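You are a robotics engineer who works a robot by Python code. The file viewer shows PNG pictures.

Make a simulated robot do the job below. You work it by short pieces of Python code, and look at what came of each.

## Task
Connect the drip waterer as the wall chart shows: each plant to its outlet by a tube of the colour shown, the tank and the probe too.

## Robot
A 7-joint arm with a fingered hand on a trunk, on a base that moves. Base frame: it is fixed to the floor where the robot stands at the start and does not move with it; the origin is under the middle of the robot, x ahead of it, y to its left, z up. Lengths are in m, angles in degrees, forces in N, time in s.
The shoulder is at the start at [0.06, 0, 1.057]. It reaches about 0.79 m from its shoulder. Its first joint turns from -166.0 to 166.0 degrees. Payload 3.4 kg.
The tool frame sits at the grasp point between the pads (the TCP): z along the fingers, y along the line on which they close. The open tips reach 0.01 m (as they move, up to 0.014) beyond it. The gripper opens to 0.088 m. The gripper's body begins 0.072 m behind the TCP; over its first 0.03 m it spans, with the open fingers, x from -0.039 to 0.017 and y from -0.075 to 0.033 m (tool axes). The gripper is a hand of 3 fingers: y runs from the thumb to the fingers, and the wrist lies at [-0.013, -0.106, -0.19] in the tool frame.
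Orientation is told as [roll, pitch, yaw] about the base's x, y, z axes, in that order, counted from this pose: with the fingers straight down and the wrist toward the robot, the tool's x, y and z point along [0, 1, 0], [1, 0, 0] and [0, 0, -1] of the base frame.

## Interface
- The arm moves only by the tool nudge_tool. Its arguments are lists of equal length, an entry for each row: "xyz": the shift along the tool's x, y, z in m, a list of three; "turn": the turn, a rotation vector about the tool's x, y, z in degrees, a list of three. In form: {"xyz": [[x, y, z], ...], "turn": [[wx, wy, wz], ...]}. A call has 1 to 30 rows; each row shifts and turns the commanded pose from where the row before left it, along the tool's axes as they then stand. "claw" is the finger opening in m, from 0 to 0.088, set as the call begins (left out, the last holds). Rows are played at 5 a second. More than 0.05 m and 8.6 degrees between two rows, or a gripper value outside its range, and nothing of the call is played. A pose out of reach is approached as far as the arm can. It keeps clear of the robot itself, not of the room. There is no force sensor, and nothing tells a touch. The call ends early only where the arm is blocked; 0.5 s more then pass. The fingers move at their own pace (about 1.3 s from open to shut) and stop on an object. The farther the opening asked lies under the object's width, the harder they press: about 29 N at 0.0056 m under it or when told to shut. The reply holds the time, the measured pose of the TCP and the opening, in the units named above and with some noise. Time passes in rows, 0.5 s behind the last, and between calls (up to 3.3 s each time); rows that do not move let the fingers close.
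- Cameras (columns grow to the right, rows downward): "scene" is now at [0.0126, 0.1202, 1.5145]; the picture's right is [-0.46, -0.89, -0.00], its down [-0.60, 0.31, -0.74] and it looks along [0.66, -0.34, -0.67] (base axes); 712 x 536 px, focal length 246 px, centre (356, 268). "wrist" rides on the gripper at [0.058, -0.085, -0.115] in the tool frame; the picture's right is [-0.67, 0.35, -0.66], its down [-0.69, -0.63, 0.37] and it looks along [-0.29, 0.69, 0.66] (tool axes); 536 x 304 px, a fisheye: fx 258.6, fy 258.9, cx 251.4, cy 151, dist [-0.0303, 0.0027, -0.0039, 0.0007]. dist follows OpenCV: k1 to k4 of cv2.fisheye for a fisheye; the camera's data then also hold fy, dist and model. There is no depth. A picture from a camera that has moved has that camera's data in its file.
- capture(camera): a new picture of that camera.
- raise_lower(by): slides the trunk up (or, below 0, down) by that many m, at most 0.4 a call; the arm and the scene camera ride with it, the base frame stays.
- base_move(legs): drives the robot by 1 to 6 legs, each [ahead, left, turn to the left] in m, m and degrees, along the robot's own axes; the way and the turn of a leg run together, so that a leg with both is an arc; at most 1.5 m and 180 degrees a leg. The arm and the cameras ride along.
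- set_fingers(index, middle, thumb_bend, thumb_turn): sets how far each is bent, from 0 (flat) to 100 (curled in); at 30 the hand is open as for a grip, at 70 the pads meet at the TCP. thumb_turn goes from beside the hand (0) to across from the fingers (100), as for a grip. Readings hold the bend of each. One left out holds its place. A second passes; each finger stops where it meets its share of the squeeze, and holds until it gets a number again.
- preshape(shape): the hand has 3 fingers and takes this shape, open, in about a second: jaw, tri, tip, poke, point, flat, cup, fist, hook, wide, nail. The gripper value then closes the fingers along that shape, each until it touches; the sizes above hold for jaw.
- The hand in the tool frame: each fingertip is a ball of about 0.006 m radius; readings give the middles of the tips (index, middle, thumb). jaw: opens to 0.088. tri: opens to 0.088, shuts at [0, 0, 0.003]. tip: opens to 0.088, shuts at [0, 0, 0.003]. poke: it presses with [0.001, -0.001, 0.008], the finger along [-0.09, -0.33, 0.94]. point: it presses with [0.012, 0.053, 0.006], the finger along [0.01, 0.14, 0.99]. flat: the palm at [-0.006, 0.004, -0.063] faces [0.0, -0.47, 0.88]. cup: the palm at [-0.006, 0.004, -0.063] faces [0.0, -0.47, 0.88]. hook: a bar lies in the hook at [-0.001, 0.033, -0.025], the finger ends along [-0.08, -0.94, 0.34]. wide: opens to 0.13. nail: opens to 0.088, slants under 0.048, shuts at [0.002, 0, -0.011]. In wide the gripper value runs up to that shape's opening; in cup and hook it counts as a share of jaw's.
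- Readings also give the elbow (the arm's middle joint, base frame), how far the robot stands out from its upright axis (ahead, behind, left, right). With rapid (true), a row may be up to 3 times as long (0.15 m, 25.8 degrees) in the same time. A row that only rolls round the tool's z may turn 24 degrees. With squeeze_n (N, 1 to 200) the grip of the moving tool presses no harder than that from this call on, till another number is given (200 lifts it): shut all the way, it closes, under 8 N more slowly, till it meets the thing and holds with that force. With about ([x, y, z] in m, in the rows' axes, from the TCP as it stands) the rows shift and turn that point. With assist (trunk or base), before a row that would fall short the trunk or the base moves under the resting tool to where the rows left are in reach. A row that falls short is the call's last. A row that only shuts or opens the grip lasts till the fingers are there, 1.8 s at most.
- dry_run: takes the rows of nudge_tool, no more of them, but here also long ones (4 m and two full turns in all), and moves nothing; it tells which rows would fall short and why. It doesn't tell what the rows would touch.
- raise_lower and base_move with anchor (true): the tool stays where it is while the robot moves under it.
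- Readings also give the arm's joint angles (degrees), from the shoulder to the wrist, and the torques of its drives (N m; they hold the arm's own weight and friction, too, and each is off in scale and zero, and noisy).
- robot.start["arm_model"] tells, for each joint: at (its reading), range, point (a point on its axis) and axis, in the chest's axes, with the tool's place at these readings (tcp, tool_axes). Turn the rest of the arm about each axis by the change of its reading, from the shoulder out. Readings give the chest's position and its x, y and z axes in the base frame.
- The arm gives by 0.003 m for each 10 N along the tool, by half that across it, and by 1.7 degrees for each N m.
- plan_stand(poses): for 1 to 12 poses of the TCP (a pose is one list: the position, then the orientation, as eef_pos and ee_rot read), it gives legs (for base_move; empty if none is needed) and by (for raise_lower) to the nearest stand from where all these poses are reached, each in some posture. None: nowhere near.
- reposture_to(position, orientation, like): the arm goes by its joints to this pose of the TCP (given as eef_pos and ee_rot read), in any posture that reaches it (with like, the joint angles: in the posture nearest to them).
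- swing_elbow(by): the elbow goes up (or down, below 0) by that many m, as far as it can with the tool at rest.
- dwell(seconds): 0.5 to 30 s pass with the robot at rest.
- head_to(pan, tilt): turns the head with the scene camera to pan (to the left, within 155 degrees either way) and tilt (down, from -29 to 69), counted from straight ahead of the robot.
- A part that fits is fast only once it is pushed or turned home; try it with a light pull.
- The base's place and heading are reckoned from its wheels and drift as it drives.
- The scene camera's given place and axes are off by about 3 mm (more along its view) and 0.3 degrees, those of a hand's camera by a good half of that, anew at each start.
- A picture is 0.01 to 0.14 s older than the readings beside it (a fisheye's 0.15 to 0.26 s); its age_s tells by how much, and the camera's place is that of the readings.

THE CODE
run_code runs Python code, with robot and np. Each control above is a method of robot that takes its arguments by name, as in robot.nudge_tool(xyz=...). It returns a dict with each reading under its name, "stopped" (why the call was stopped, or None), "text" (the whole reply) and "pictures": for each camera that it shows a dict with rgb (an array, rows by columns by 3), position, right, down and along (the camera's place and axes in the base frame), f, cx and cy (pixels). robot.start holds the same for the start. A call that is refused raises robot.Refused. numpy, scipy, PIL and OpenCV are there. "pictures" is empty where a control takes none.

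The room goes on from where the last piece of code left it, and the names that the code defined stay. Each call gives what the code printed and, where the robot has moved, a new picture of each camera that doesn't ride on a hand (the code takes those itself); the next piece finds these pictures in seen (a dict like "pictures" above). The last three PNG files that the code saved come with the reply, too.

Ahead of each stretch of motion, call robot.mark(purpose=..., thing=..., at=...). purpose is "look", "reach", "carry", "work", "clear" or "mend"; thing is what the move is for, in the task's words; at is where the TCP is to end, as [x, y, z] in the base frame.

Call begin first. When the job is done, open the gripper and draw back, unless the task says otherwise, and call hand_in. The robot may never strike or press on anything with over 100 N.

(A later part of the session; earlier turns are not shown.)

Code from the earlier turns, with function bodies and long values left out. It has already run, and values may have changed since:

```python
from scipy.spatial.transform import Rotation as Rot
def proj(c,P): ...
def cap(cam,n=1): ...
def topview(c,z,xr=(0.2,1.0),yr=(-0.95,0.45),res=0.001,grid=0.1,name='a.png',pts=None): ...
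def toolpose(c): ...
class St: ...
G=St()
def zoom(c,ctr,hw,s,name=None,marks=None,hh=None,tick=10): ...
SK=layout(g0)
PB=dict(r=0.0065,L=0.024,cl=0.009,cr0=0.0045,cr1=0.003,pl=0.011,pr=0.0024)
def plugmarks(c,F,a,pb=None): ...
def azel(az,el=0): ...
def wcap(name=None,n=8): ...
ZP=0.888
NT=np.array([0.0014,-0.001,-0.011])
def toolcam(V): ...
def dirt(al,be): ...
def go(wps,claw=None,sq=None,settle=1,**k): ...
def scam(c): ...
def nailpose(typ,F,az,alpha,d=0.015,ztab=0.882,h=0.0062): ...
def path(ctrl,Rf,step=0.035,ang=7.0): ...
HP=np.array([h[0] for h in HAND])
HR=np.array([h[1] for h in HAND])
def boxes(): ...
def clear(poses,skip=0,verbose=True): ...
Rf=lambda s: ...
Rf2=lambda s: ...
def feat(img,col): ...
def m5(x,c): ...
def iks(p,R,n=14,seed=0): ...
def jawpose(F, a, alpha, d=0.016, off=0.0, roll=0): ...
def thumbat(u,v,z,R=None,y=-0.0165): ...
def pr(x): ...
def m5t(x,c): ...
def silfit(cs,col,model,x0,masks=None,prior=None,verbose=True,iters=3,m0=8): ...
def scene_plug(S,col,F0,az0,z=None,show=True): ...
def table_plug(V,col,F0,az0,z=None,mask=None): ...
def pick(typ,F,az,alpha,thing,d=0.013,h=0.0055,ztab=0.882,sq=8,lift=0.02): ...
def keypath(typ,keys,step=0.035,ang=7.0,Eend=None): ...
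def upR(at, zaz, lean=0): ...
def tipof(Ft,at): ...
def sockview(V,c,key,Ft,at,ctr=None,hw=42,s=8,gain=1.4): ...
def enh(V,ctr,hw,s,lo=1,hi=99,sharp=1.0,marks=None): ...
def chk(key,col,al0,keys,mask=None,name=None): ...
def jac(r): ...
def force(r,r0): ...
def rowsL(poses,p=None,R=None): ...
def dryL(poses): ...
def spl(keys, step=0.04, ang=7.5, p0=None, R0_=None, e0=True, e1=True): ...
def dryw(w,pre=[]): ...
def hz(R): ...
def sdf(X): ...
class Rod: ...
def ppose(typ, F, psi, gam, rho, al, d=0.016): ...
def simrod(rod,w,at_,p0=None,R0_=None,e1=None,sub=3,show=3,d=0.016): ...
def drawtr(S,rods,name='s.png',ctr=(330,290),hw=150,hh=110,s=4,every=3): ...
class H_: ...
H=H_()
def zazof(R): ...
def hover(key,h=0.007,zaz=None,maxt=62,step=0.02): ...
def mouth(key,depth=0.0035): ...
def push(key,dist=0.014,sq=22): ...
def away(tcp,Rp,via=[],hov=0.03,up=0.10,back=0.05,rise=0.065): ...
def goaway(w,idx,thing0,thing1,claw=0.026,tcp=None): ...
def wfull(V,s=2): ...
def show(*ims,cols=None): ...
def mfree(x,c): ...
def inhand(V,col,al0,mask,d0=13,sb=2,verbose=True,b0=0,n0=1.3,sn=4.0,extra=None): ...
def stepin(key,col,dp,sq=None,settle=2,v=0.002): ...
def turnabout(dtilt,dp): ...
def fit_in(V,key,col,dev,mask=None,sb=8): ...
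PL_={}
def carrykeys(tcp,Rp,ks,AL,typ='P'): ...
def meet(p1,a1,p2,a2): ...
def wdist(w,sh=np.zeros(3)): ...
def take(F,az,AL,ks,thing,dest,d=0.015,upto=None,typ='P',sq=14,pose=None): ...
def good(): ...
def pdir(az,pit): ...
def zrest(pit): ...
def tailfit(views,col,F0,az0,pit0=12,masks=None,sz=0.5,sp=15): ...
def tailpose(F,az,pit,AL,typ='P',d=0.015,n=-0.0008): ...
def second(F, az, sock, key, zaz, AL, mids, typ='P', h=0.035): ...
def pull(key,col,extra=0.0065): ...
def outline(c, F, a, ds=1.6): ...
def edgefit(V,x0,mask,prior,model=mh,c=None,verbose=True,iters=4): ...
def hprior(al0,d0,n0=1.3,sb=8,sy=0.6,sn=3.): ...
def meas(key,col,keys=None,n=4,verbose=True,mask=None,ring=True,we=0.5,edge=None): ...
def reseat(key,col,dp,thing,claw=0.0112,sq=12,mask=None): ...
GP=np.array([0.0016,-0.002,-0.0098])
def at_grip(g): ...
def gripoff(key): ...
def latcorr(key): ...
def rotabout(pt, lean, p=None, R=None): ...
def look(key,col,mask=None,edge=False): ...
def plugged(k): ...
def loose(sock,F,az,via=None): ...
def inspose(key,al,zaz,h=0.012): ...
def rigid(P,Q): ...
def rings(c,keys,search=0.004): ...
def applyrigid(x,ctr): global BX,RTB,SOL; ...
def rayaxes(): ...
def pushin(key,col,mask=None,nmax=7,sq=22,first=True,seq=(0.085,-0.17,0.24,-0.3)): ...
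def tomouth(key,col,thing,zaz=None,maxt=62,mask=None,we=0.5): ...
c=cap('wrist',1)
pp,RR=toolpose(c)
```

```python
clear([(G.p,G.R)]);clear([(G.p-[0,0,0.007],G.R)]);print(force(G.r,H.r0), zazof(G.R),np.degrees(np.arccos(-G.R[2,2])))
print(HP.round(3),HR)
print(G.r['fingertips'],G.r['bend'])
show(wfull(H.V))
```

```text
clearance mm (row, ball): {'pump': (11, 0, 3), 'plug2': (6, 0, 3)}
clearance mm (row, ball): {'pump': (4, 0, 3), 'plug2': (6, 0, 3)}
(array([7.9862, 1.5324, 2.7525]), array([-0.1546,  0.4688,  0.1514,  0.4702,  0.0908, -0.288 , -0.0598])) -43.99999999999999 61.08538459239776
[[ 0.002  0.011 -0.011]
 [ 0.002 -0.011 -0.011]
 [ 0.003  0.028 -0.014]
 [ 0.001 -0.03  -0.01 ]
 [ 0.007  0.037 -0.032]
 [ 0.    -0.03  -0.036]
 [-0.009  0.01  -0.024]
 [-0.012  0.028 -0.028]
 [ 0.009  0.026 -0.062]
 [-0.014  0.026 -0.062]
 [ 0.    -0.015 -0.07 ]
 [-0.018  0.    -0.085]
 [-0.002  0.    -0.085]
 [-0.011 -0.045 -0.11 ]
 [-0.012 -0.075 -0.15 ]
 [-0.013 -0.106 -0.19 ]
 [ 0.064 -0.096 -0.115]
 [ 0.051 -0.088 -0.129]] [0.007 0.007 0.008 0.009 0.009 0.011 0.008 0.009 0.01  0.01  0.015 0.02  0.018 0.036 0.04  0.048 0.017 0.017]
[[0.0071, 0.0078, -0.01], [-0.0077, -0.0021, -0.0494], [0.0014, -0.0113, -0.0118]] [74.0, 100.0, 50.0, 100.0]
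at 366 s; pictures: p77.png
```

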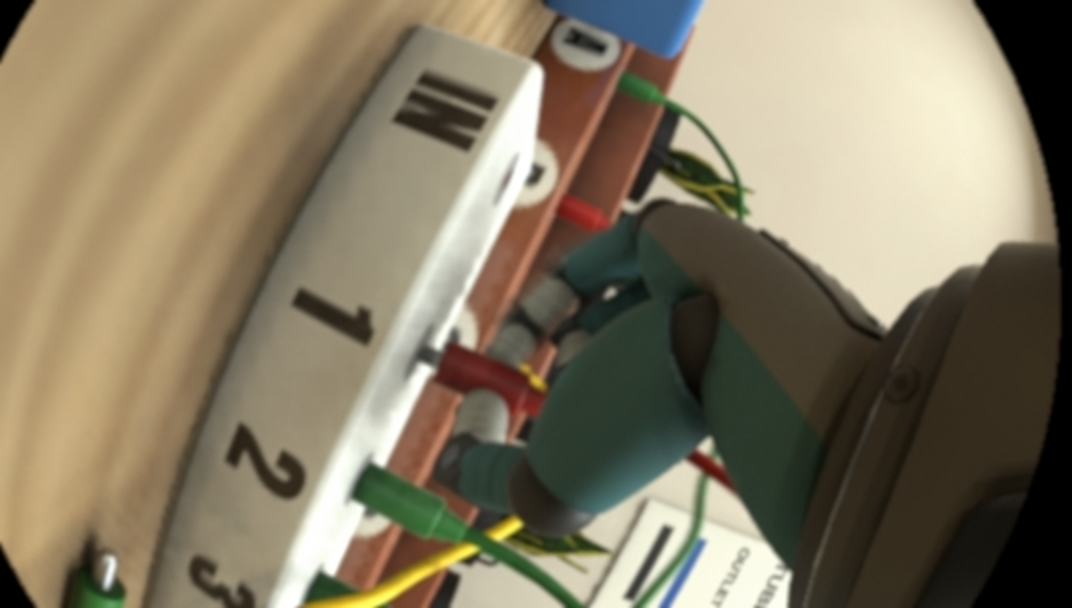

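```python
ok=pushin('1','red',nmax=3); show(*H.ims)
```

```text
lean [0.04 0.02] dz 4.4 t 368.1 F [ 6.  -0.5  3.6] al 49 d 11.2 n -2.2 gap 0.0065 pin [ 0.19 -0.13] grip [ 1.9 -0.8 16.3] depth 5.7
lean [0.01 0.09] dz 6.0 t 369.4 F [ 7.7 -1.3  4.2] al 48 d 9.2 n -1.9 gap 0.0065 pin [ 0.22 -0.04] grip [ 2.6 -3.1 10.5] depth 9.5
lean [0. 0.] dz 6.0 t 370.3 F [11.9 -1.5 10. ] al 50 d 8.1 n -1.8 gap 0.0065 pin [ 0.19 -0.03] grip [ 2.7 -3.1  9.7] depth 11.8
STOP
at 370 s; pictures: scene, p78.png
```

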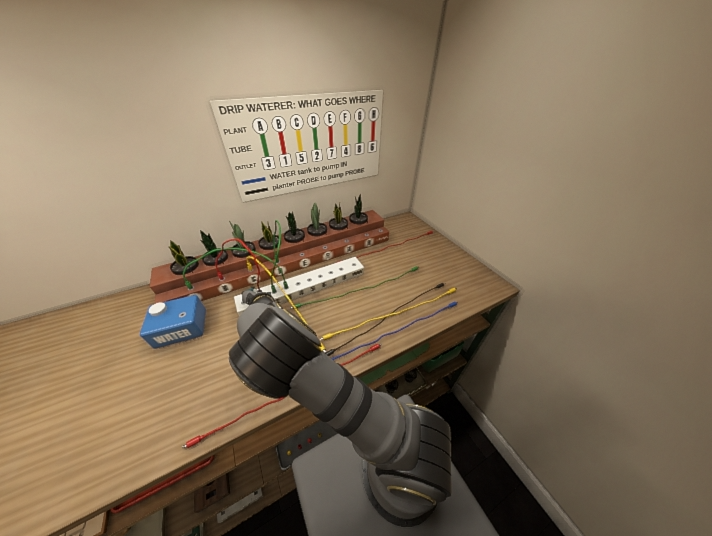

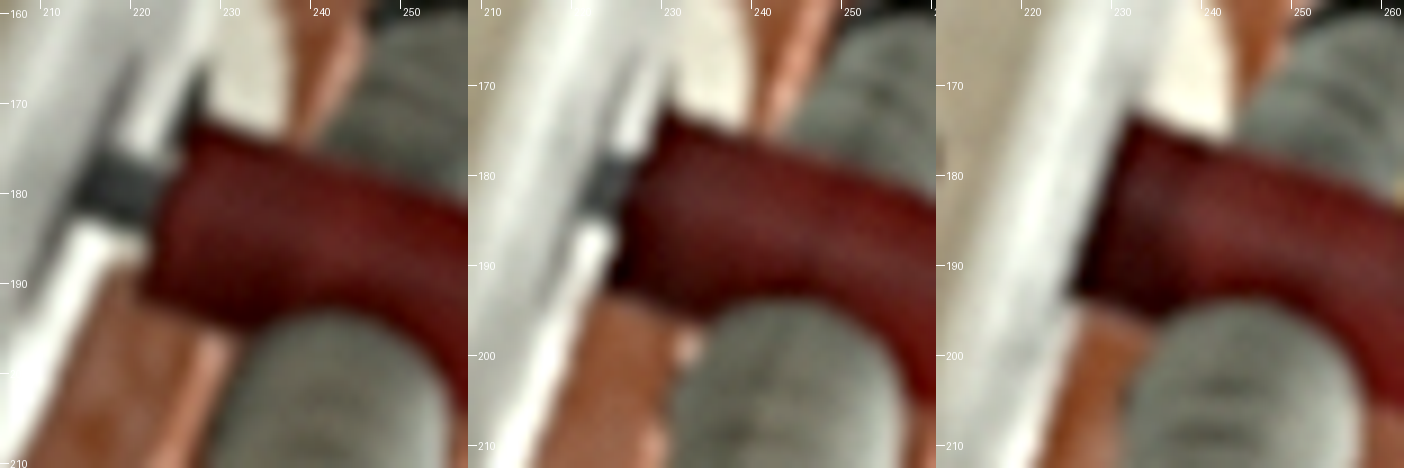

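```python
r1=G.r;r=pull('1','red',extra=0.007);print(force(r,r1)[0].round(1),(np.array(r['eef_pos'])-G.p)*1e3,r['finger_gap'],r['fingertips']);show(H.ims[-1],wfull(wcap(None,3)))
```

```text
pull F [ 3.9 -1.5 -1. ]
[ -7.1   0.1 -11.4] [ 2.7512 -0.8287 -1.1117] 0.0056 [[0.003, 0.0069, -0.0112], [-0.0077, -0.0021, -0.0494], [0.0019, -0.0115, -0.0108]]
at 371 s; pictures: scene, p79.png
```

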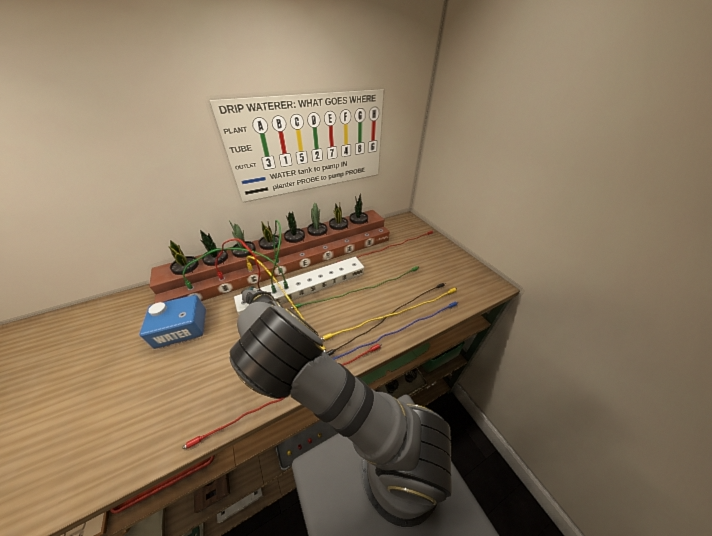

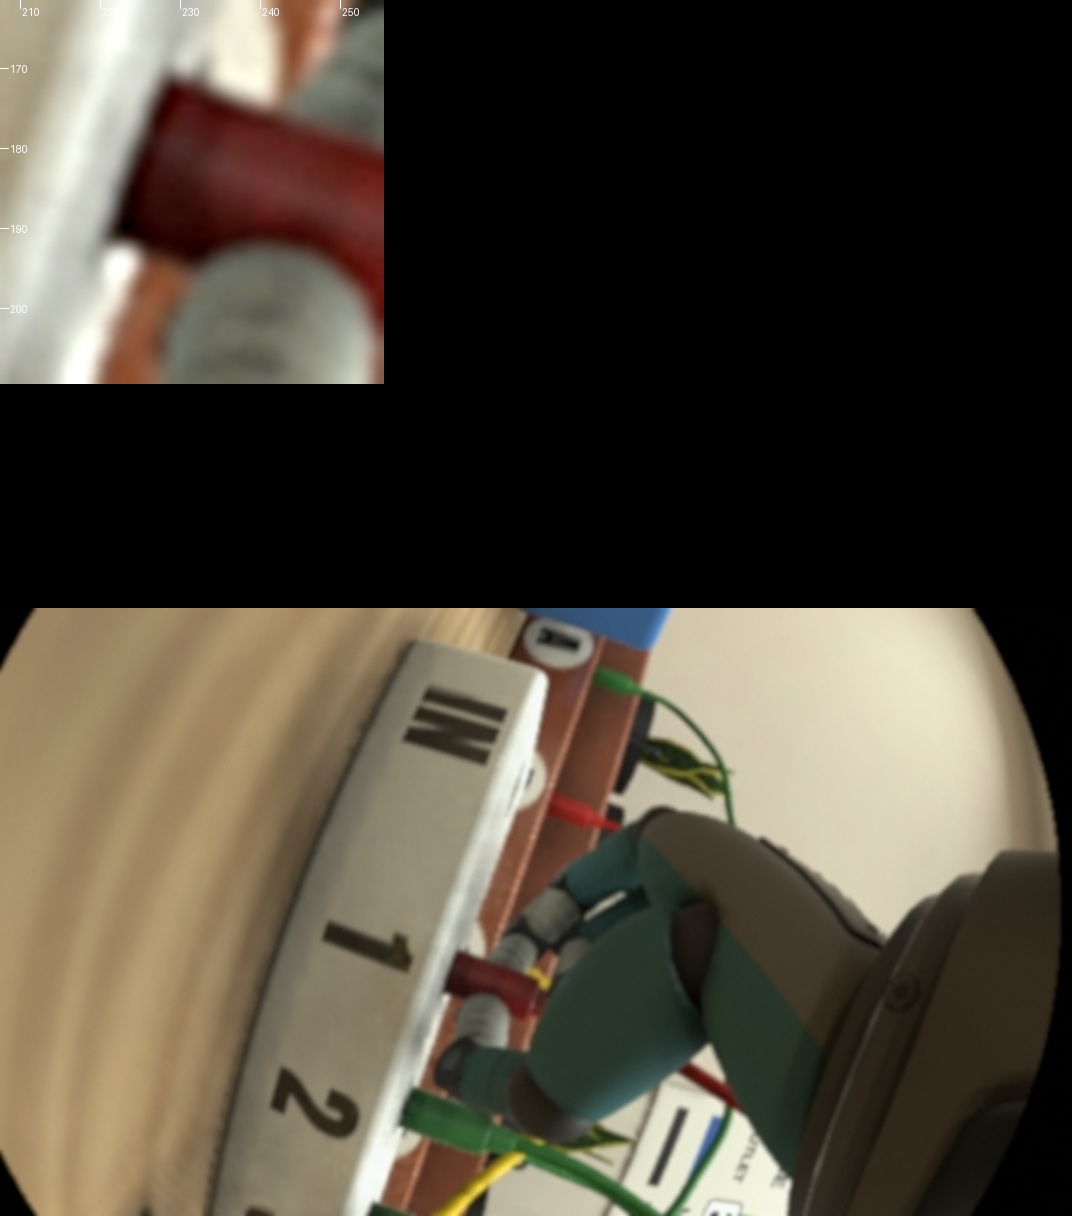

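```python
r2=r;r=go([(G.p+[0,0,0.0032],None)],settle=1,quiet=True);print(force(r,H.r0)[0].round(1),force(r,r2)[0].round(1),(np.array(r['eef_pos'])-G.p)*1e3,r['finger_gap'])
V=wcap(None,3);show(enh(V,(228,182),24,8))
```

```text
[ 5.2 -2.2 -6.6] [ 1.3 -0.7 -5.6] [ 3.5512 -0.5287 -3.1117] 0.0053
at 372 s; pictures: scene, p80.png
```

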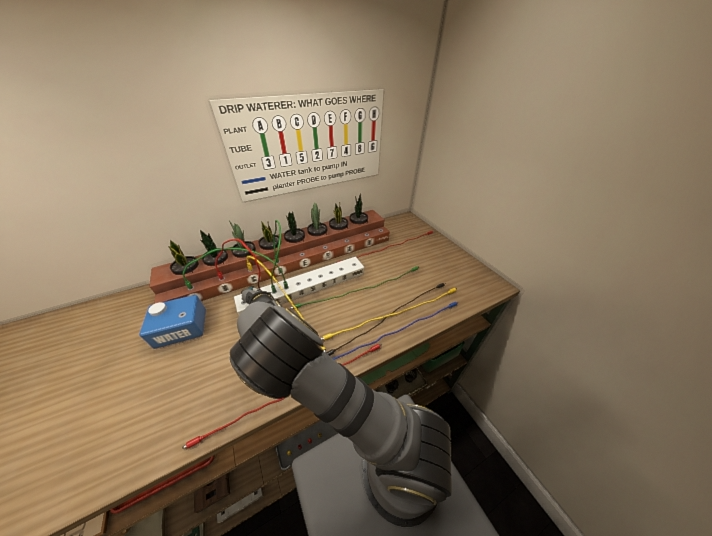

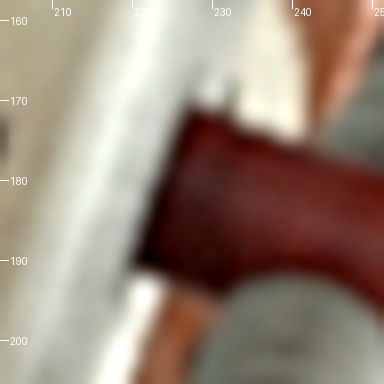

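```python
plugged('1')
Vt=toolcam(V);mk=[]
for al,d,c_ in [(-60,.016,(255,0,255)),(-35,.02,(0,255,255)),(-85,.016,(255,255,0))]:
    a=dirt(al,0);Ft=GP+a*d
    for m in plugmarks(Vt,Ft,a):
        mk.append((m[0],c_))
Vt['rgb']=V['rgb']
show(zoom(Vt,(260,195),80,7,marks=mk,tick=20))
print(robot.start['arm_model'] if False else [ (j['range']) for j in robot.start['arm_model']['joints']] if isinstance(robot.start['arm_model'],dict) and 'joints' in robot.start['arm_model'] else robot.start['arm_model'])
print(PB,GP,NT)
```

```text
{'at': [24.98, -32.69, -41.77, 104.2, 12.05, 84.66, -64.45], 'range': [[-164.0, 164.0], [-84.0, 118.0], [-147.0, 147.0], [2.0, 147.0], [-164.0, 164.0], [-115.0, 115.0], [-172.0, 172.0]], 'point': [[0.061, -0.0003, -0.1532], [0.0612, -0.0003, 0.0003], [0.023, 0.0175, 0.0661], [-0.0562, 0.0293, 0.2334], [-0.0303, -0.0598, 0.2829], [0.054, -0.2495, 0.3217], [0.096, -0.2495, 0.2657]], 'axis': [[-0.0011, 0.0003, -1.0], [0.4222, 0.9065, -0.0002], [-0.4887, 0.2278, 0.8422], [0.8235, 0.4392, 0.3591], [0.3992, -0.8983, 0.1834], [0.7212, 0.4311, 0.5422], [0.6009, 0.0002, -0.7993]], 'slides': [False, False, False, False, False, False, False], 'tcp': [0.1596, -0.2368, 0.1317], 'tool_axes': [[0.0, 1.0, 0.0003], [1.0, 0.0, -0.0012], [-0.0012, 0.0003, -1.0]]}
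{'r': 0.0061, 'L': 0.023, 'cl': 0.009, 'cr0': 0.0045, 'cr1': 0.003, 'pl': 0.01, 'pr': 0.0022} [ 0.0016 -0.002  -0.0098] [ 0.0014 -0.001  -0.011 ]
at 372 s; pictures: p81.png
```

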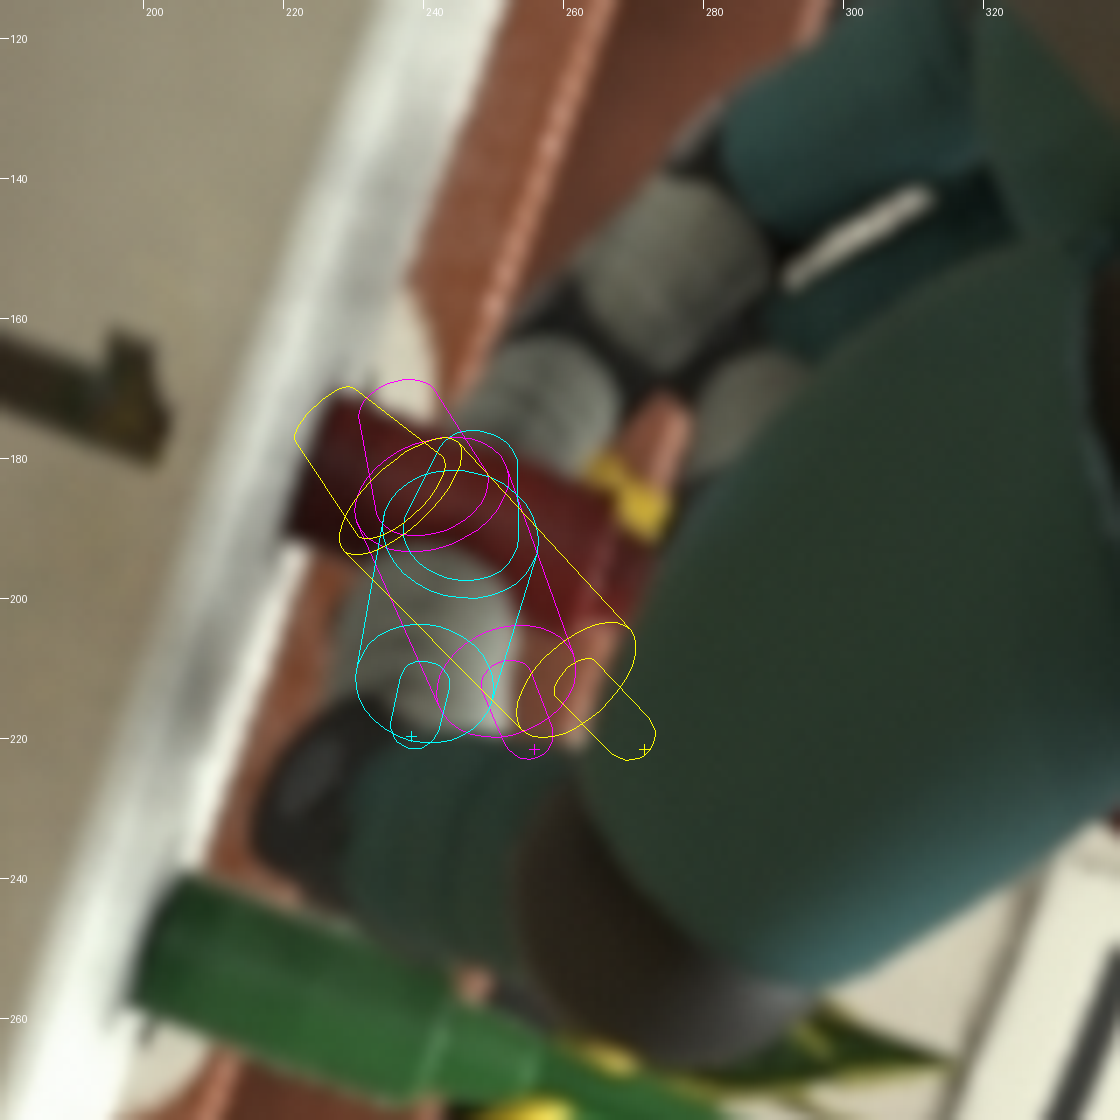

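```python
S=scam(cap('scene',8))
mk=[]
for n,col,F0,az0 in [('Y2','yellow',(0.435,-0.231),79),('Y2r','yellow',(0.34,-0.68),-105),('Bl','blue',(0.373,-0.177),81),('R2','red',(0.375,0.14),82),('R2r','red',(0.325,-0.335),-100),('Ct','yellow',(0.425,-0.206),189),('G1','green',(0.595,-0.2),78),('G1r','green',(0.5,-0.66),-100),('R3r','red',(0.63,-0.88),-97)]:
    try:
        F,az=scene_plug(S,col,np.r_[F0,ZP],az0);PL_[n]=(F,az);mk+=plugmarks(S,F,azel(az))
    except Exception as e:print(n,e)
show(zoom(S,(370,310),100,8,hh=90,marks=mk,tick=20))
topview(S,0.886,xr=(0.25,0.85),yr=(-0.95,0.2),res=0.0008,name='a.png')
```

```text
fit [ 435.93 -229.43   79.61] rms 0.9
fit [ 343.27 -690.66 -100.92] rms 0.9
fit [ 387.99 -175.03   82.47] rms 1.91
fit [376.45 137.81  82.83] rms 0.54
fit [ 326.09 -338.96  -96.57] rms 0.8
fit [ 425. -206.  189.] rms 1.76
fit [ 592.98 -202.15   76.46] rms 1.03
fit [ 499.95 -668.38  -96.41] rms 0.67
fit [ 637.07 -900.13  -96.39] rms 0.72
at 372 s; pictures: p82.png, a.png
```

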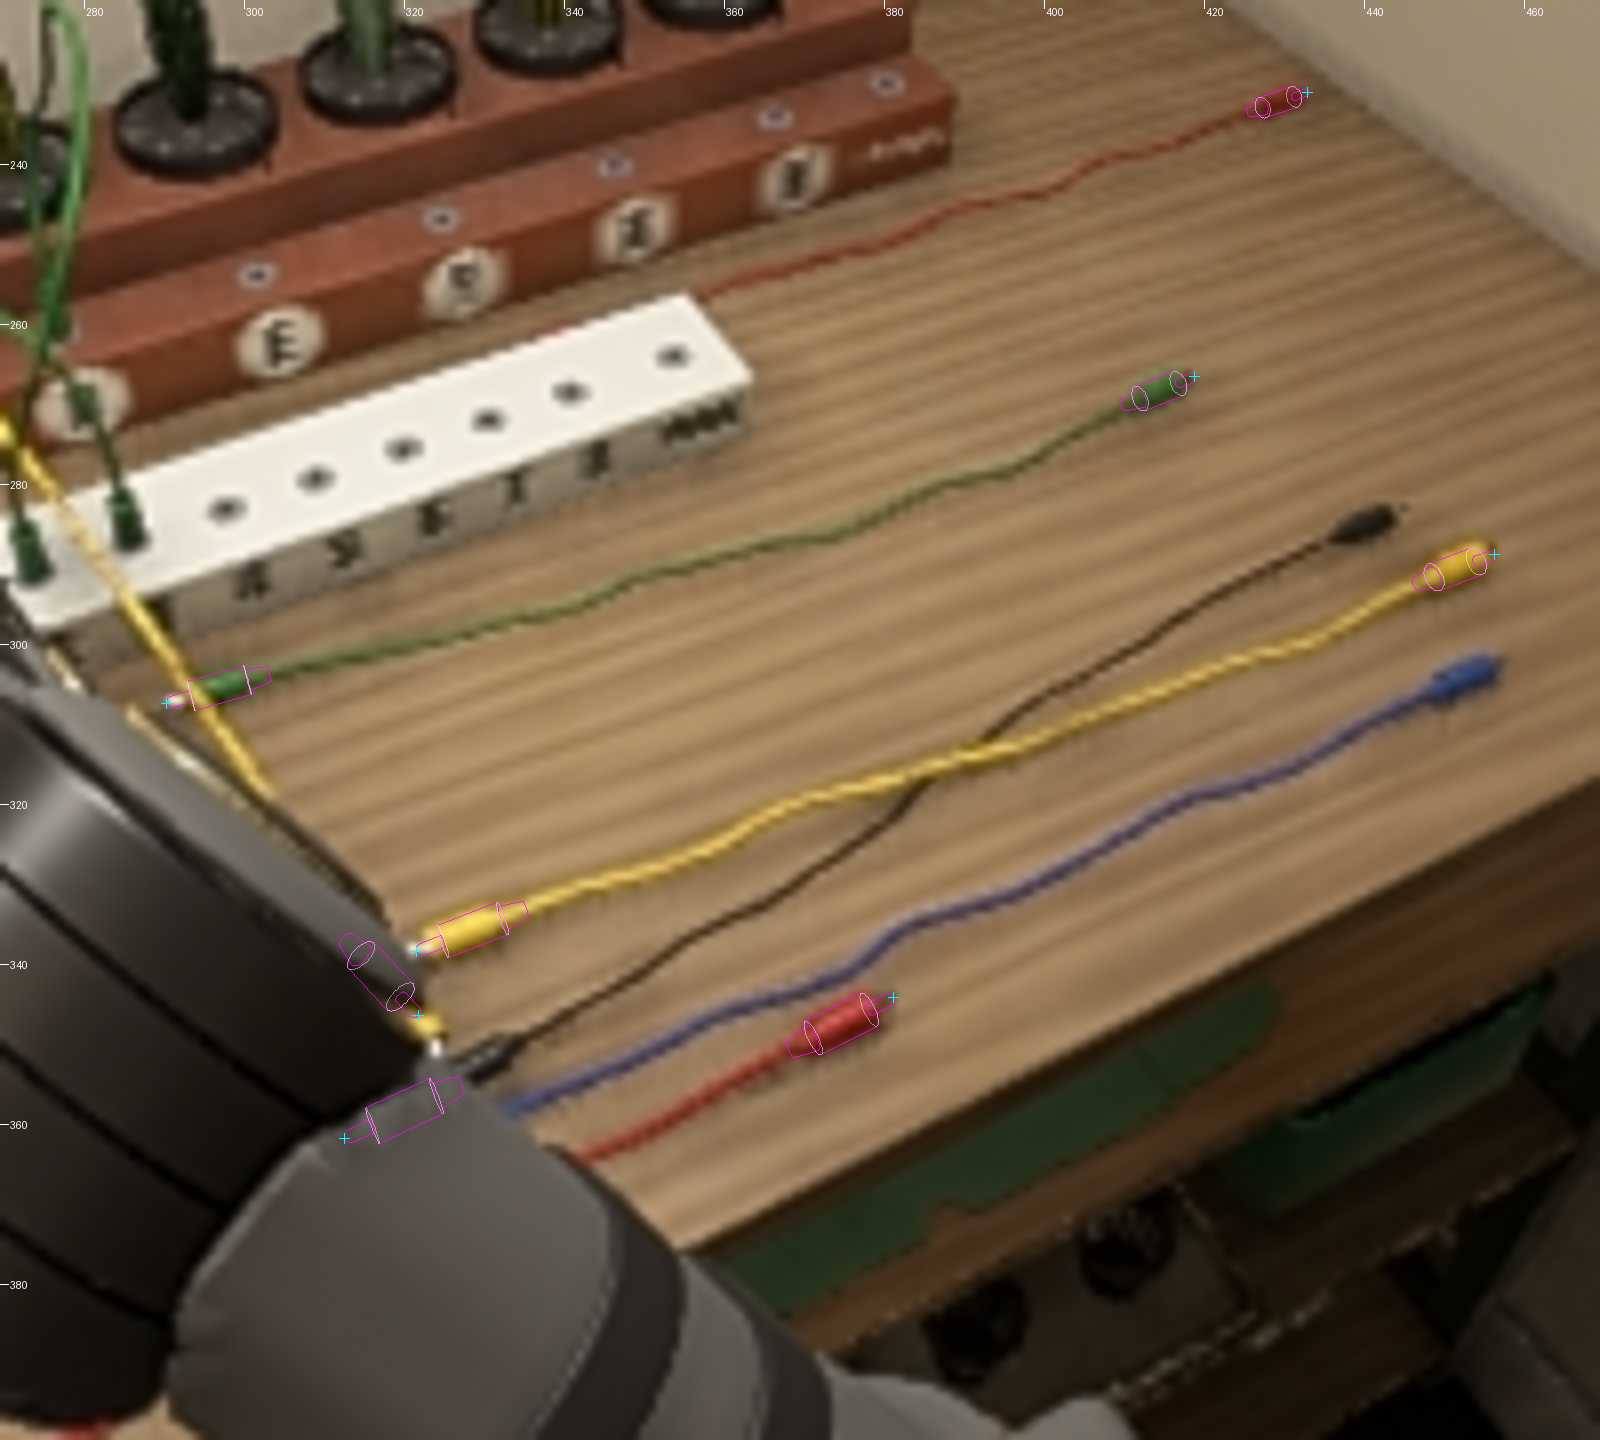

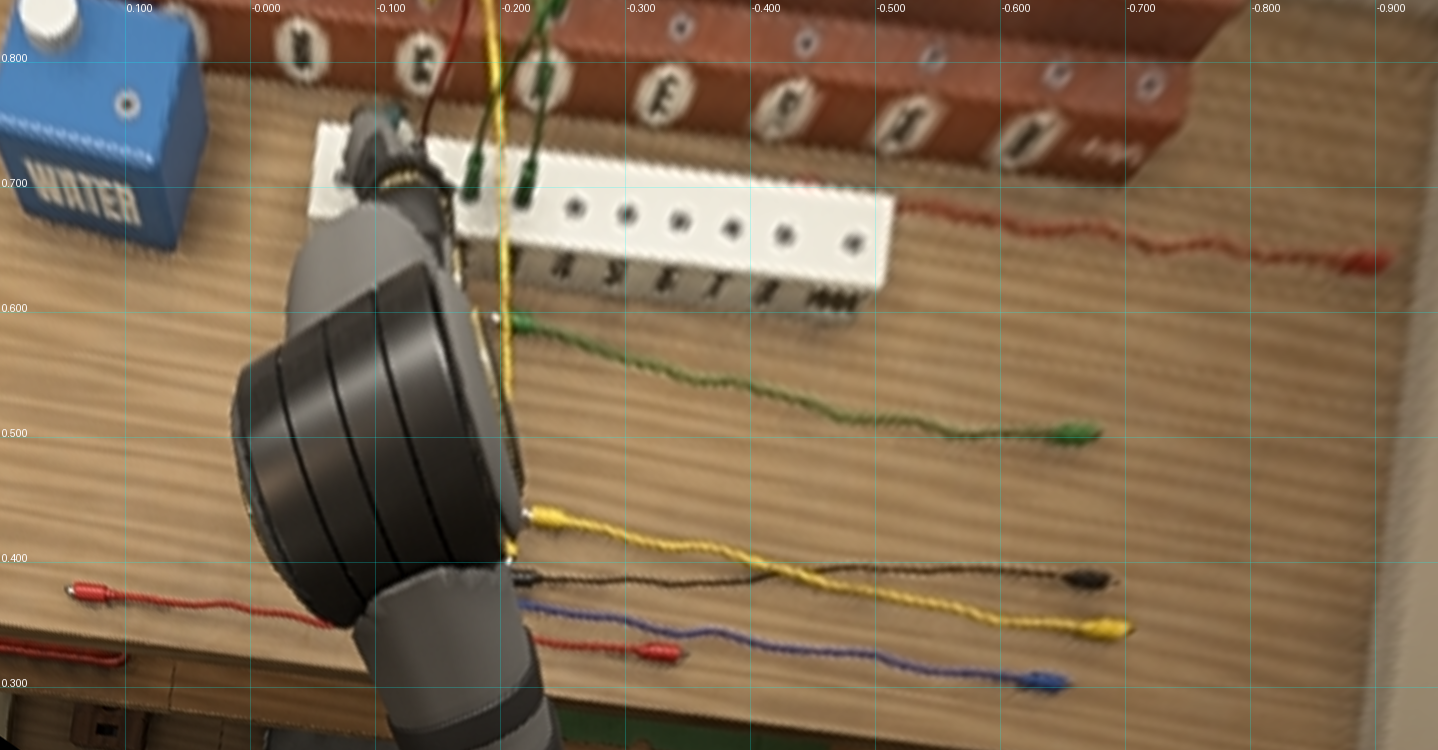

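```python
PL_['Bl']=(np.array([0.3725,-0.1774,ZP]),81.);PL_['Ct']=(np.array([0.412,-0.207,ZP]),186.)
F,az=PL_['Y2'];AL=66
tcp,Rp=nailpose('P',F,az,AL,d=0.015,h=0.0055)
rod0=Rod([F,F-azel(az)*0.03,(0.385,-0.45,0.885),(0.35,-0.60,0.885),PL_['Y2r'][0]],L=0.48,Lg=0.14)
for i in range(10):rod0.step((F,azel(az)),None)
kD=[((.485,-.11,1.005),az-2,-24,35),((.565,-.12,1.12),72,-20,90),((.58,-.18,1.22),55,15,108),((.58,-.235,1.265),38,42,115,65),((.615,-.265,1.21),28,52,120,64),((.71,-.25,1.10),20,68,125,62)]
ks=[((.50,-.26,1.005),az-2,-24,35),((.565,-.285,1.12),70,-20,90),((.58,-.365,1.22),55,15,106),((.58,-.43,1.26),40,42,112,65),((.61,-.465,1.205),32,52,115,64),((.69,-.445,1.10),26,68,119,62),(SK['F']+[0,0,.045],22,86,121,60)]
w2,idx2=spl(carrykeys(tcp,Rp,ks,AL),p0=tcp,R0_=Rp)
w,idx=away(tcp,Rp,via=[])
print('wdist',wdist([(tcp,Rp)]+w2).round(2))
dryw(w2,w+[(tcp,Rp)]);clear(w2[2:])
rod=simrod(rod0,w2,dirt(AL-3,0),p0=tcp,R0_=Rp)
drawtr(S,[rod],ctr=(350,270),hw=130,hh=120,s=5)
```

```text
20 rows (every 1): every row is in reach

clearance mm (row, ball): {'plug1': (9, 0, 0), 'table': (1, 18, 3)}
wdist [0.25 0.25 0.25 0.25 0.25 0.25 0.25 0.25 0.26 0.26 0.26 0.26 0.27 0.28 0.29 0.31 0.32 0.33 0.34 0.35 0.36 0.37 0.37 0.38 0.39 0.4  0.42 0.43 0.44 0.44 0.45
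 0.47 0.48 0.49 0.51 0.52 0.53]
36 rows (every 2): every row is in reach

clearance mm (row, ball): {'plants': (19, 33, 2)}
2 [ 0.44 -0.24  0.91] tail [ 0.337 -0.696  0.888] 260 2 My 5 |M| 5
5 [ 0.47 -0.26  0.96] tail [ 0.336 -0.693  0.888] 258 2 My 3 |M| 4
8 [ 0.51 -0.27  1.  ] tail [ 0.334 -0.679  0.888] 247 2 My 2 |M| 4
11 [ 0.54 -0.28  1.05] tail [ 0.342 -0.658  0.888] 241 2 My 2 |M| 5
14 [ 0.56 -0.29  1.09] tail [ 0.353 -0.639  0.887] 238 -1 My 0 |M| 7
17 [ 0.57 -0.32  1.15] tail [ 0.36  -0.629  0.888] 235 -14 My -2 |M| 9
20 [ 0.58 -0.36  1.21] tail [ 0.373 -0.613  0.888] 231 -39 My -4 |M| 14
23 [ 0.58 -0.4   1.25] tail [ 0.416 -0.565  0.888] 226 -69 My -6 |M| 19
26 [ 0.59 -0.45  1.26] tail [ 0.449 -0.532  0.894] 204 -87 My -10 |M| 23
29 [ 0.65 -0.46  1.17] tail [ 0.448 -0.534  0.887] 94 -82 My -7 |M| 16
32 [ 0.72 -0.44  1.07] tail [ 0.446 -0.535  0.887] 158 -67 My -5 |M| 13
35 [ 0.77 -0.42  0.99] tail [ 0.441 -0.537  0.887] 170 -32 My -2 |M| 14
end [ 0.436 -0.538  0.887] 171 -28
at 372 s; pictures: scene, s.png
```

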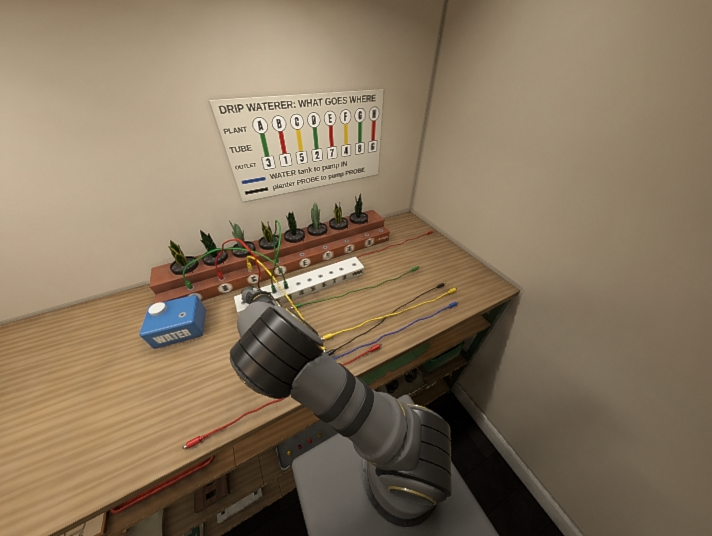

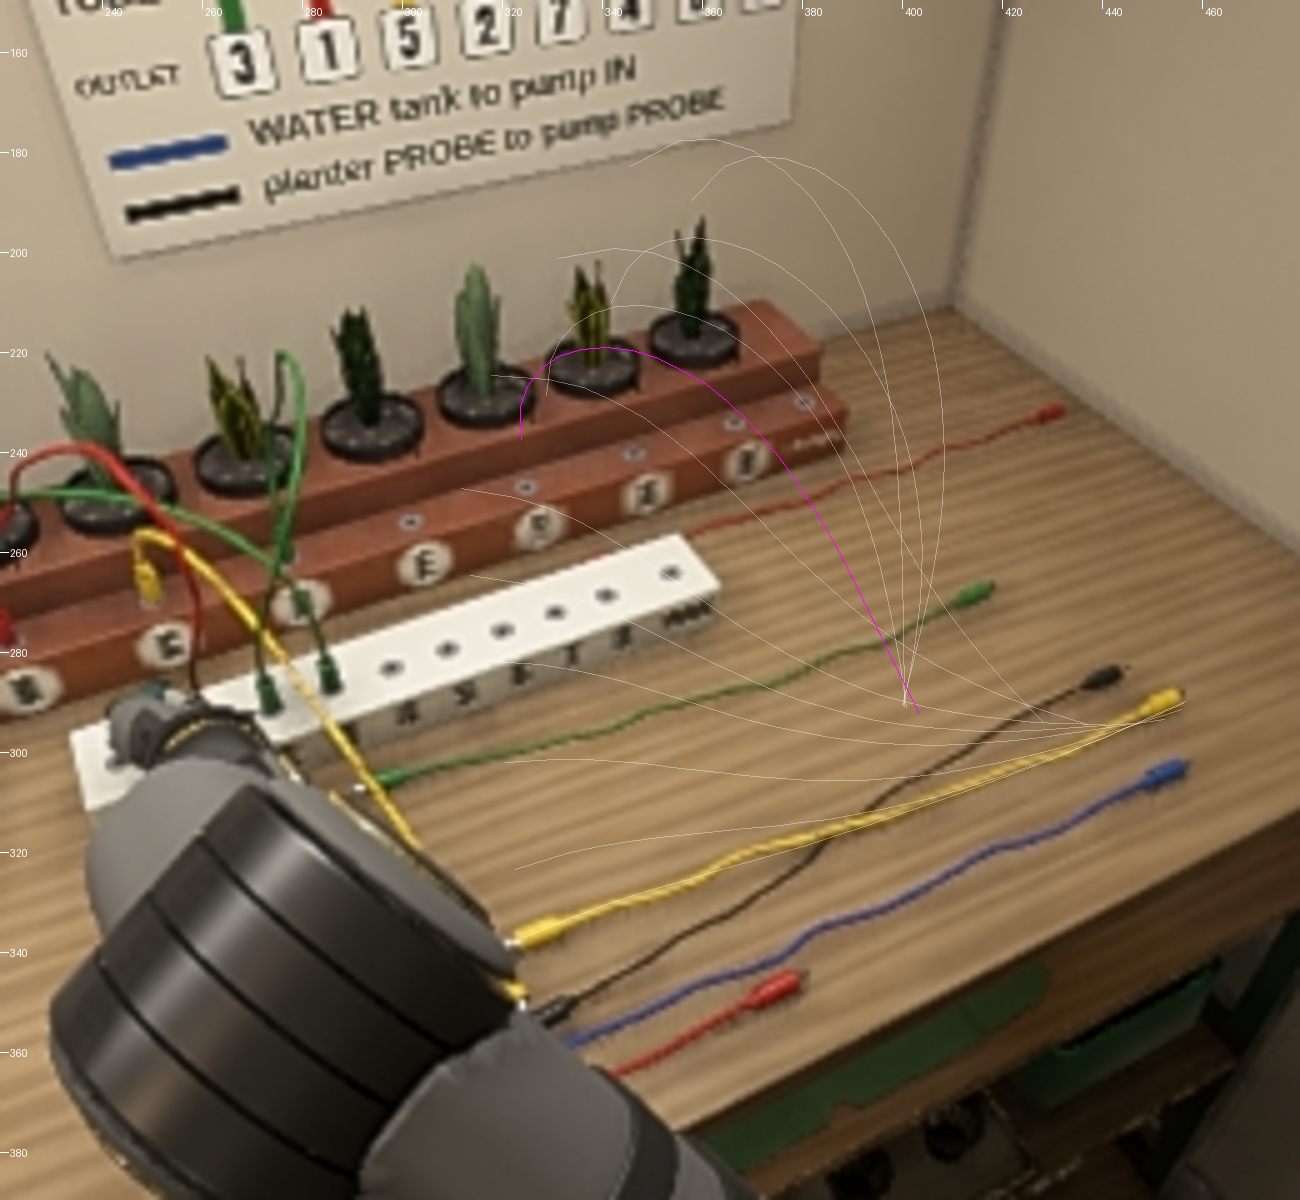

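```python
r=goaway(w,idx,'red tube in outlet 1','yellow tube for plant F',tcp=tcp)
V=wcap();F,az,im=table_plug(V,'yellow',F,az);print(F,az)
show(wfull(H.Vrel),wfull(V));show(im)
```

```text
t 378.8 cmd [ 0.4348 -0.2412  0.9069] dev mm [ 0.3  0.1 -0.8] deg [-0.4 -0.1 -0.6] gap 0.0269 q [ -80  -39  -93  143  110   -7 -126] elb [ 0.07 -0.37  1.26] tq [-0.48, 3.29, 4.04, -3.81, 0.09, 0.25, 0.07] chest z 1.0565
fit [ 437.34 -223.73   80.8 ] rms 0.94
[ 0.4373 -0.2237  0.888 ] 80.80266499850327
at 379 s; pictures: scene, p83.png, p84.png
```

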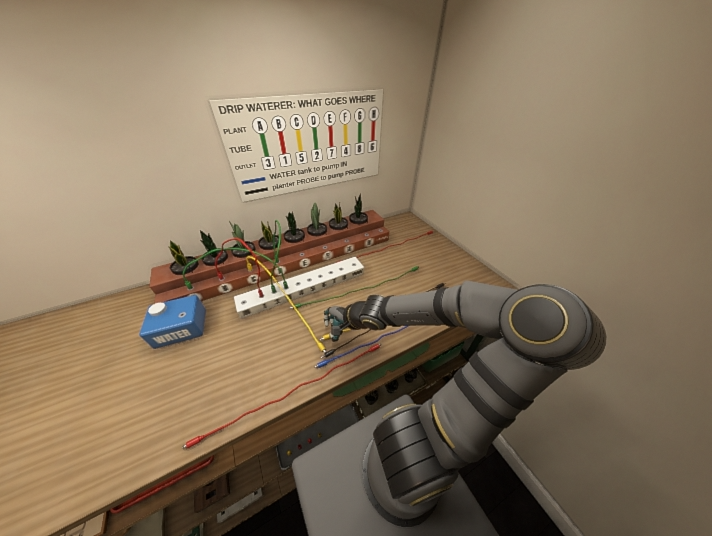

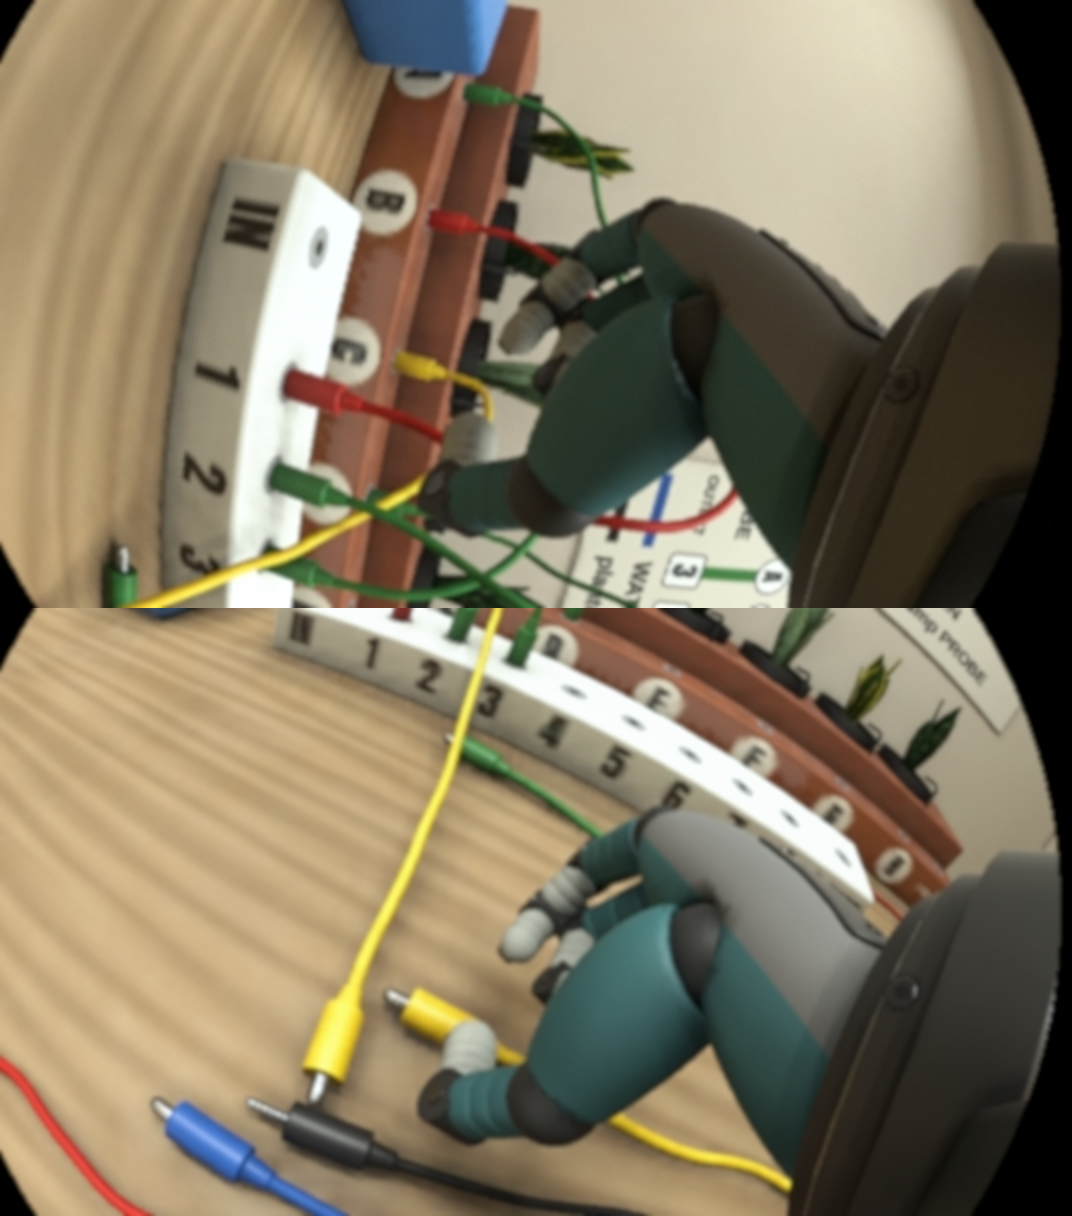

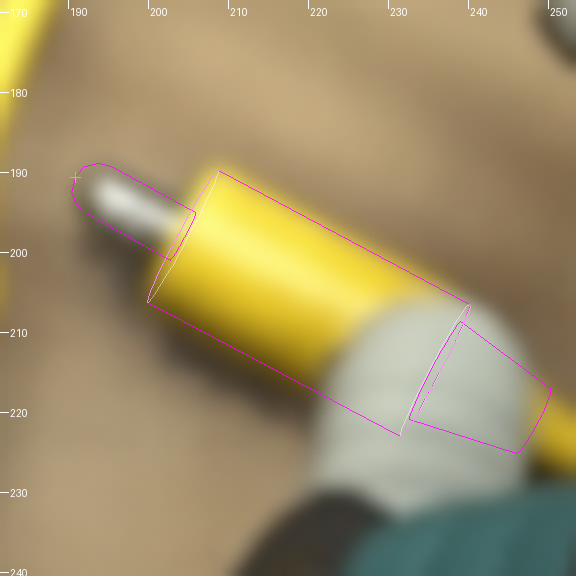

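```python
VK=V
ks=[((.50,-.257,1.005),az-2,-24,35),((.565,-.283,1.12),70,-20,90),((.58,-.36,1.21),55,15,106),((.585,-.425,1.245),40,42,112,65),((.615,-.46,1.195),32,52,115,64),((.69,-.445,1.10),26,68,119,62),(SK['F']+[-0.003,0,.042],22,86,121,60)]
r=take(F,az,66,ks,'yellow tube','plant F',d=0.015)
if r is not None:
    H.devp=None;meas('F','yellow');show(wfull(H.V),*H.ims)
```

```text
35 rows (every 2): every row is in reach

t 381.9 gap 0.008 tips [[0.0029, 0.0078, -0.0108], [-0.0072, -0.0029, -0.0459], [0.0019, -0.013, -0.0123]] bend [74.0, 98.0, 50.0, 100.0] dev [ 2.   0.2 -0.7] tq [-0.05, 3.77, 2.69, -3.53, 0.05, 0.32, 0.03]
t 383.4 cmd [ 0.4406 -0.2375  0.9121] dev mm [ 2.   1.9 -0.1] deg [-0.3 -0.1 -0.4] gap 0.0071 q [ -80  -41  -94  142  103   -6 -121] elb [ 0.07 -0.38  1.25] tq [0.33, 3.7, 4.33, -3.19, -0.1, 0.33, 0.07] chest z 1.0565
t 391.5 cmd [ 0.7667 -0.4231  0.9862] dev mm [ 0.9 -1.6  0.7] deg [-0.1 -0.3 -0.3] gap 0.0056 q [-145  -60 -144   60 -119  -13   12] elb [ 0.28 -0.35  1.16] tq [-0.43, 12.55, 3.41, -5.91, 0.17, -0.08, 0.06] chest z 1.0576
pnp [] dev mm/deg [0. 0. 0. 0. 0. 0.] rms px None
pnp ['F'] dev mm/deg [ 0.6   0.34  3.64  0.05 -0.05 -0.01] rms px 0.01
al 69.4 be -0.3 d 14.6 n 4.0 edge al 78 be -5 dr -5.7 dev [ 1.  -0.4  3.6] tip-socket [-5.8  0.5 35.9] pin [-0.15  0.13 -0.98]
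at 392 s; pictures: scene, p85.png
```

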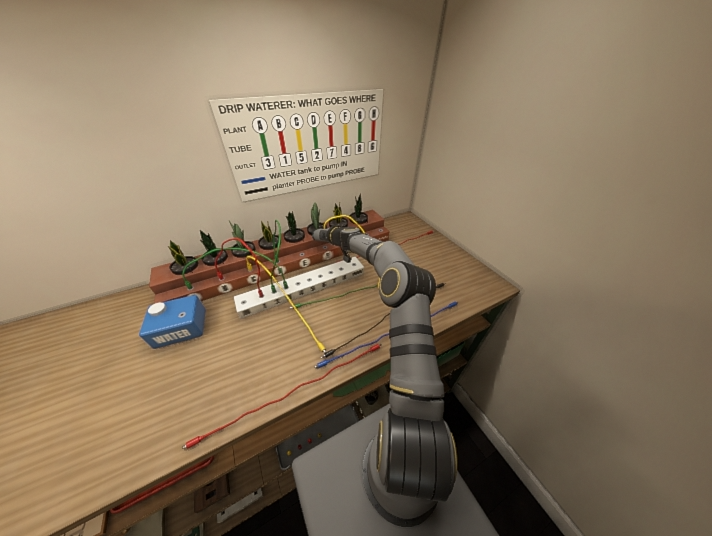

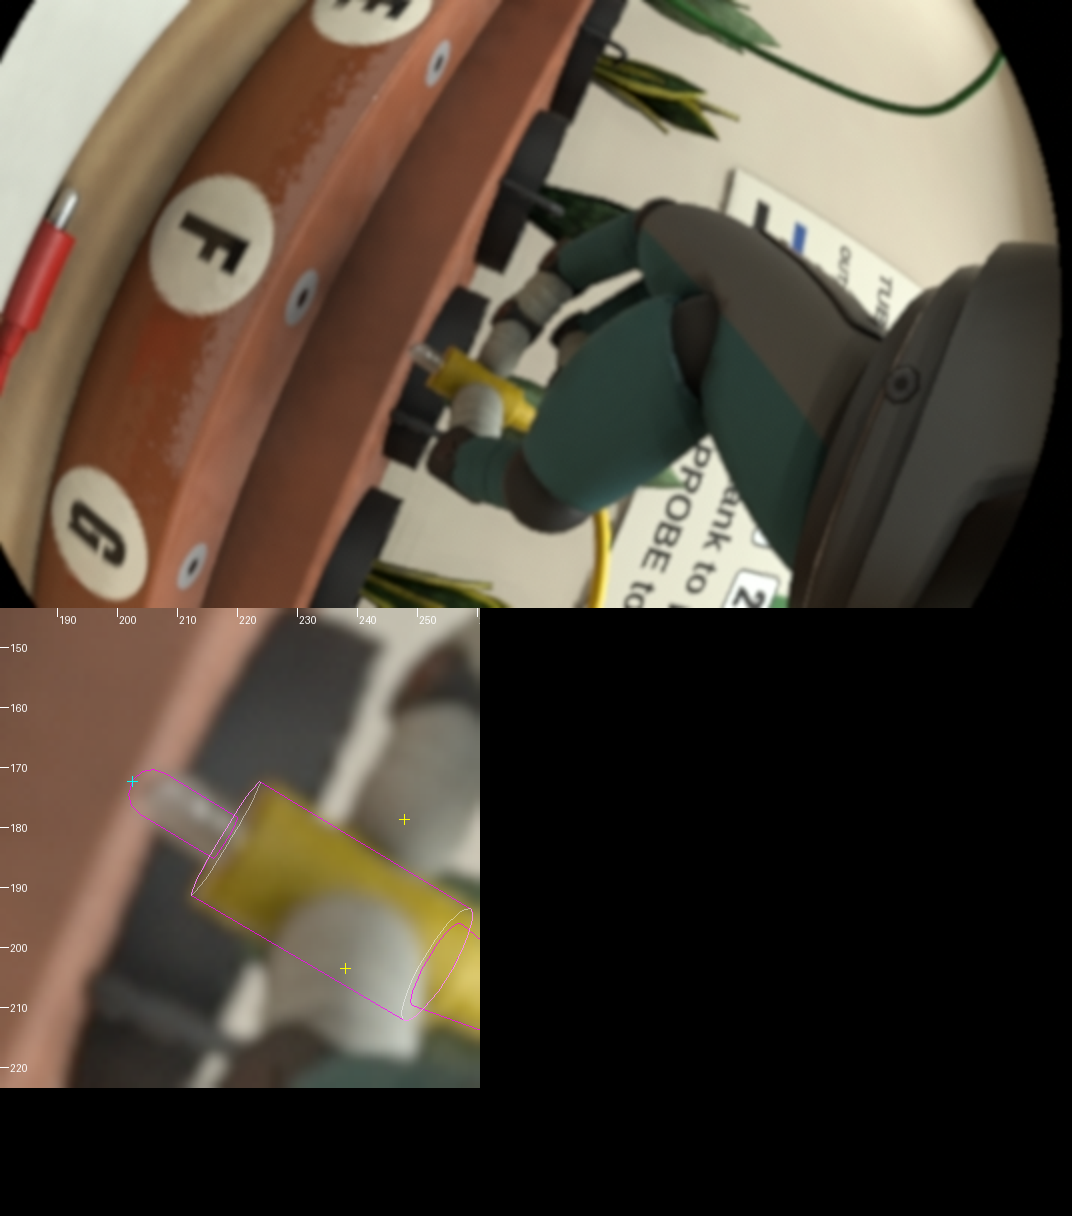

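```python
_rotabout=rotabout
def tiltof(R):return np.degrees(np.arccos(-R[2,2]))
def rotabout(pt,lean,p=None,R=None):
    p1,R1_=_rotabout(pt,lean,p,R);ex=tiltof(R1_)-max(getattr(H,'maxt',66),tiltof(G.R))
    if ex>0:
        ax=np.cross([0,0,1.],hz(R1_));Q=Rot.from_rotvec(ax*np.radians(ex)).as_matrix();gp=p1+R1_@GP;R1_=Q@R1_;p1=gp-R1_@GP
    return p1,R1_
H.maxt=62
meas('F','yellow',n=6)
print(tiltof(G.R),zazof(G.R))
for za in(-42,-37,-30):
  for mt in (62,65):
    R=upR(H.at,za,max(0,H.al-mt));p=SK['F']+[0,0,0.011]-R@GP;print(za,mt,round(tiltof(R),1),end=' ');clear([(p,R)])
```

```text
pnp ['E'] dev mm/deg [ 0.18 -0.22  0.15  0.   -0.02 -0.04] rms px 0.0
al 69.5 be -0.4 d 14.5 n 4.0 edge al 80 be -6 dr -5.8 dev [ 1.2 -0.7  3.8] tip-socket [-5.7  0.3 35.9] pin [-0.17  0.13 -0.98]
62.11696450912122 -35.12210607233517
-42 62 67.1 clearance mm (row, ball): {'pump': (-17, 0, 16), 'step': (1, 0, 3), 'upper': (1, 0, 2), 'plants': (20, 0, 2)}
-42 65 70.1 clearance mm (row, ball): {'table': (15, 0, 16), 'pump': (-17, 0, 16), 'step': (1, 0, 3), 'upper': (1, 0, 2)}
-37 62 67.1 clearance mm (row, ball): {'pump': (-17, 0, 16), 'step': (1, 0, 3), 'upper': (4, 0, 2)}
-37 65 70.1 clearance mm (row, ball): {'table': (15, 0, 16), 'pump': (-17, 0, 16), 'step': (1, 0, 3), 'upper': (4, 0, 2)}
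-30 62 67.1 clearance mm (row, ball): {'pump': (-17, 0, 16), 'step': (1, 0, 3), 'upper': (7, 0, 2)}
-30 65 70.1 clearance mm (row, ball): {'table': (15, 0, 16), 'pump': (-17, 0, 16), 'step': (1, 0, 3), 'upper': (7, 0, 2)}
at 392 s; pictures: none, as the robot has not moved
```

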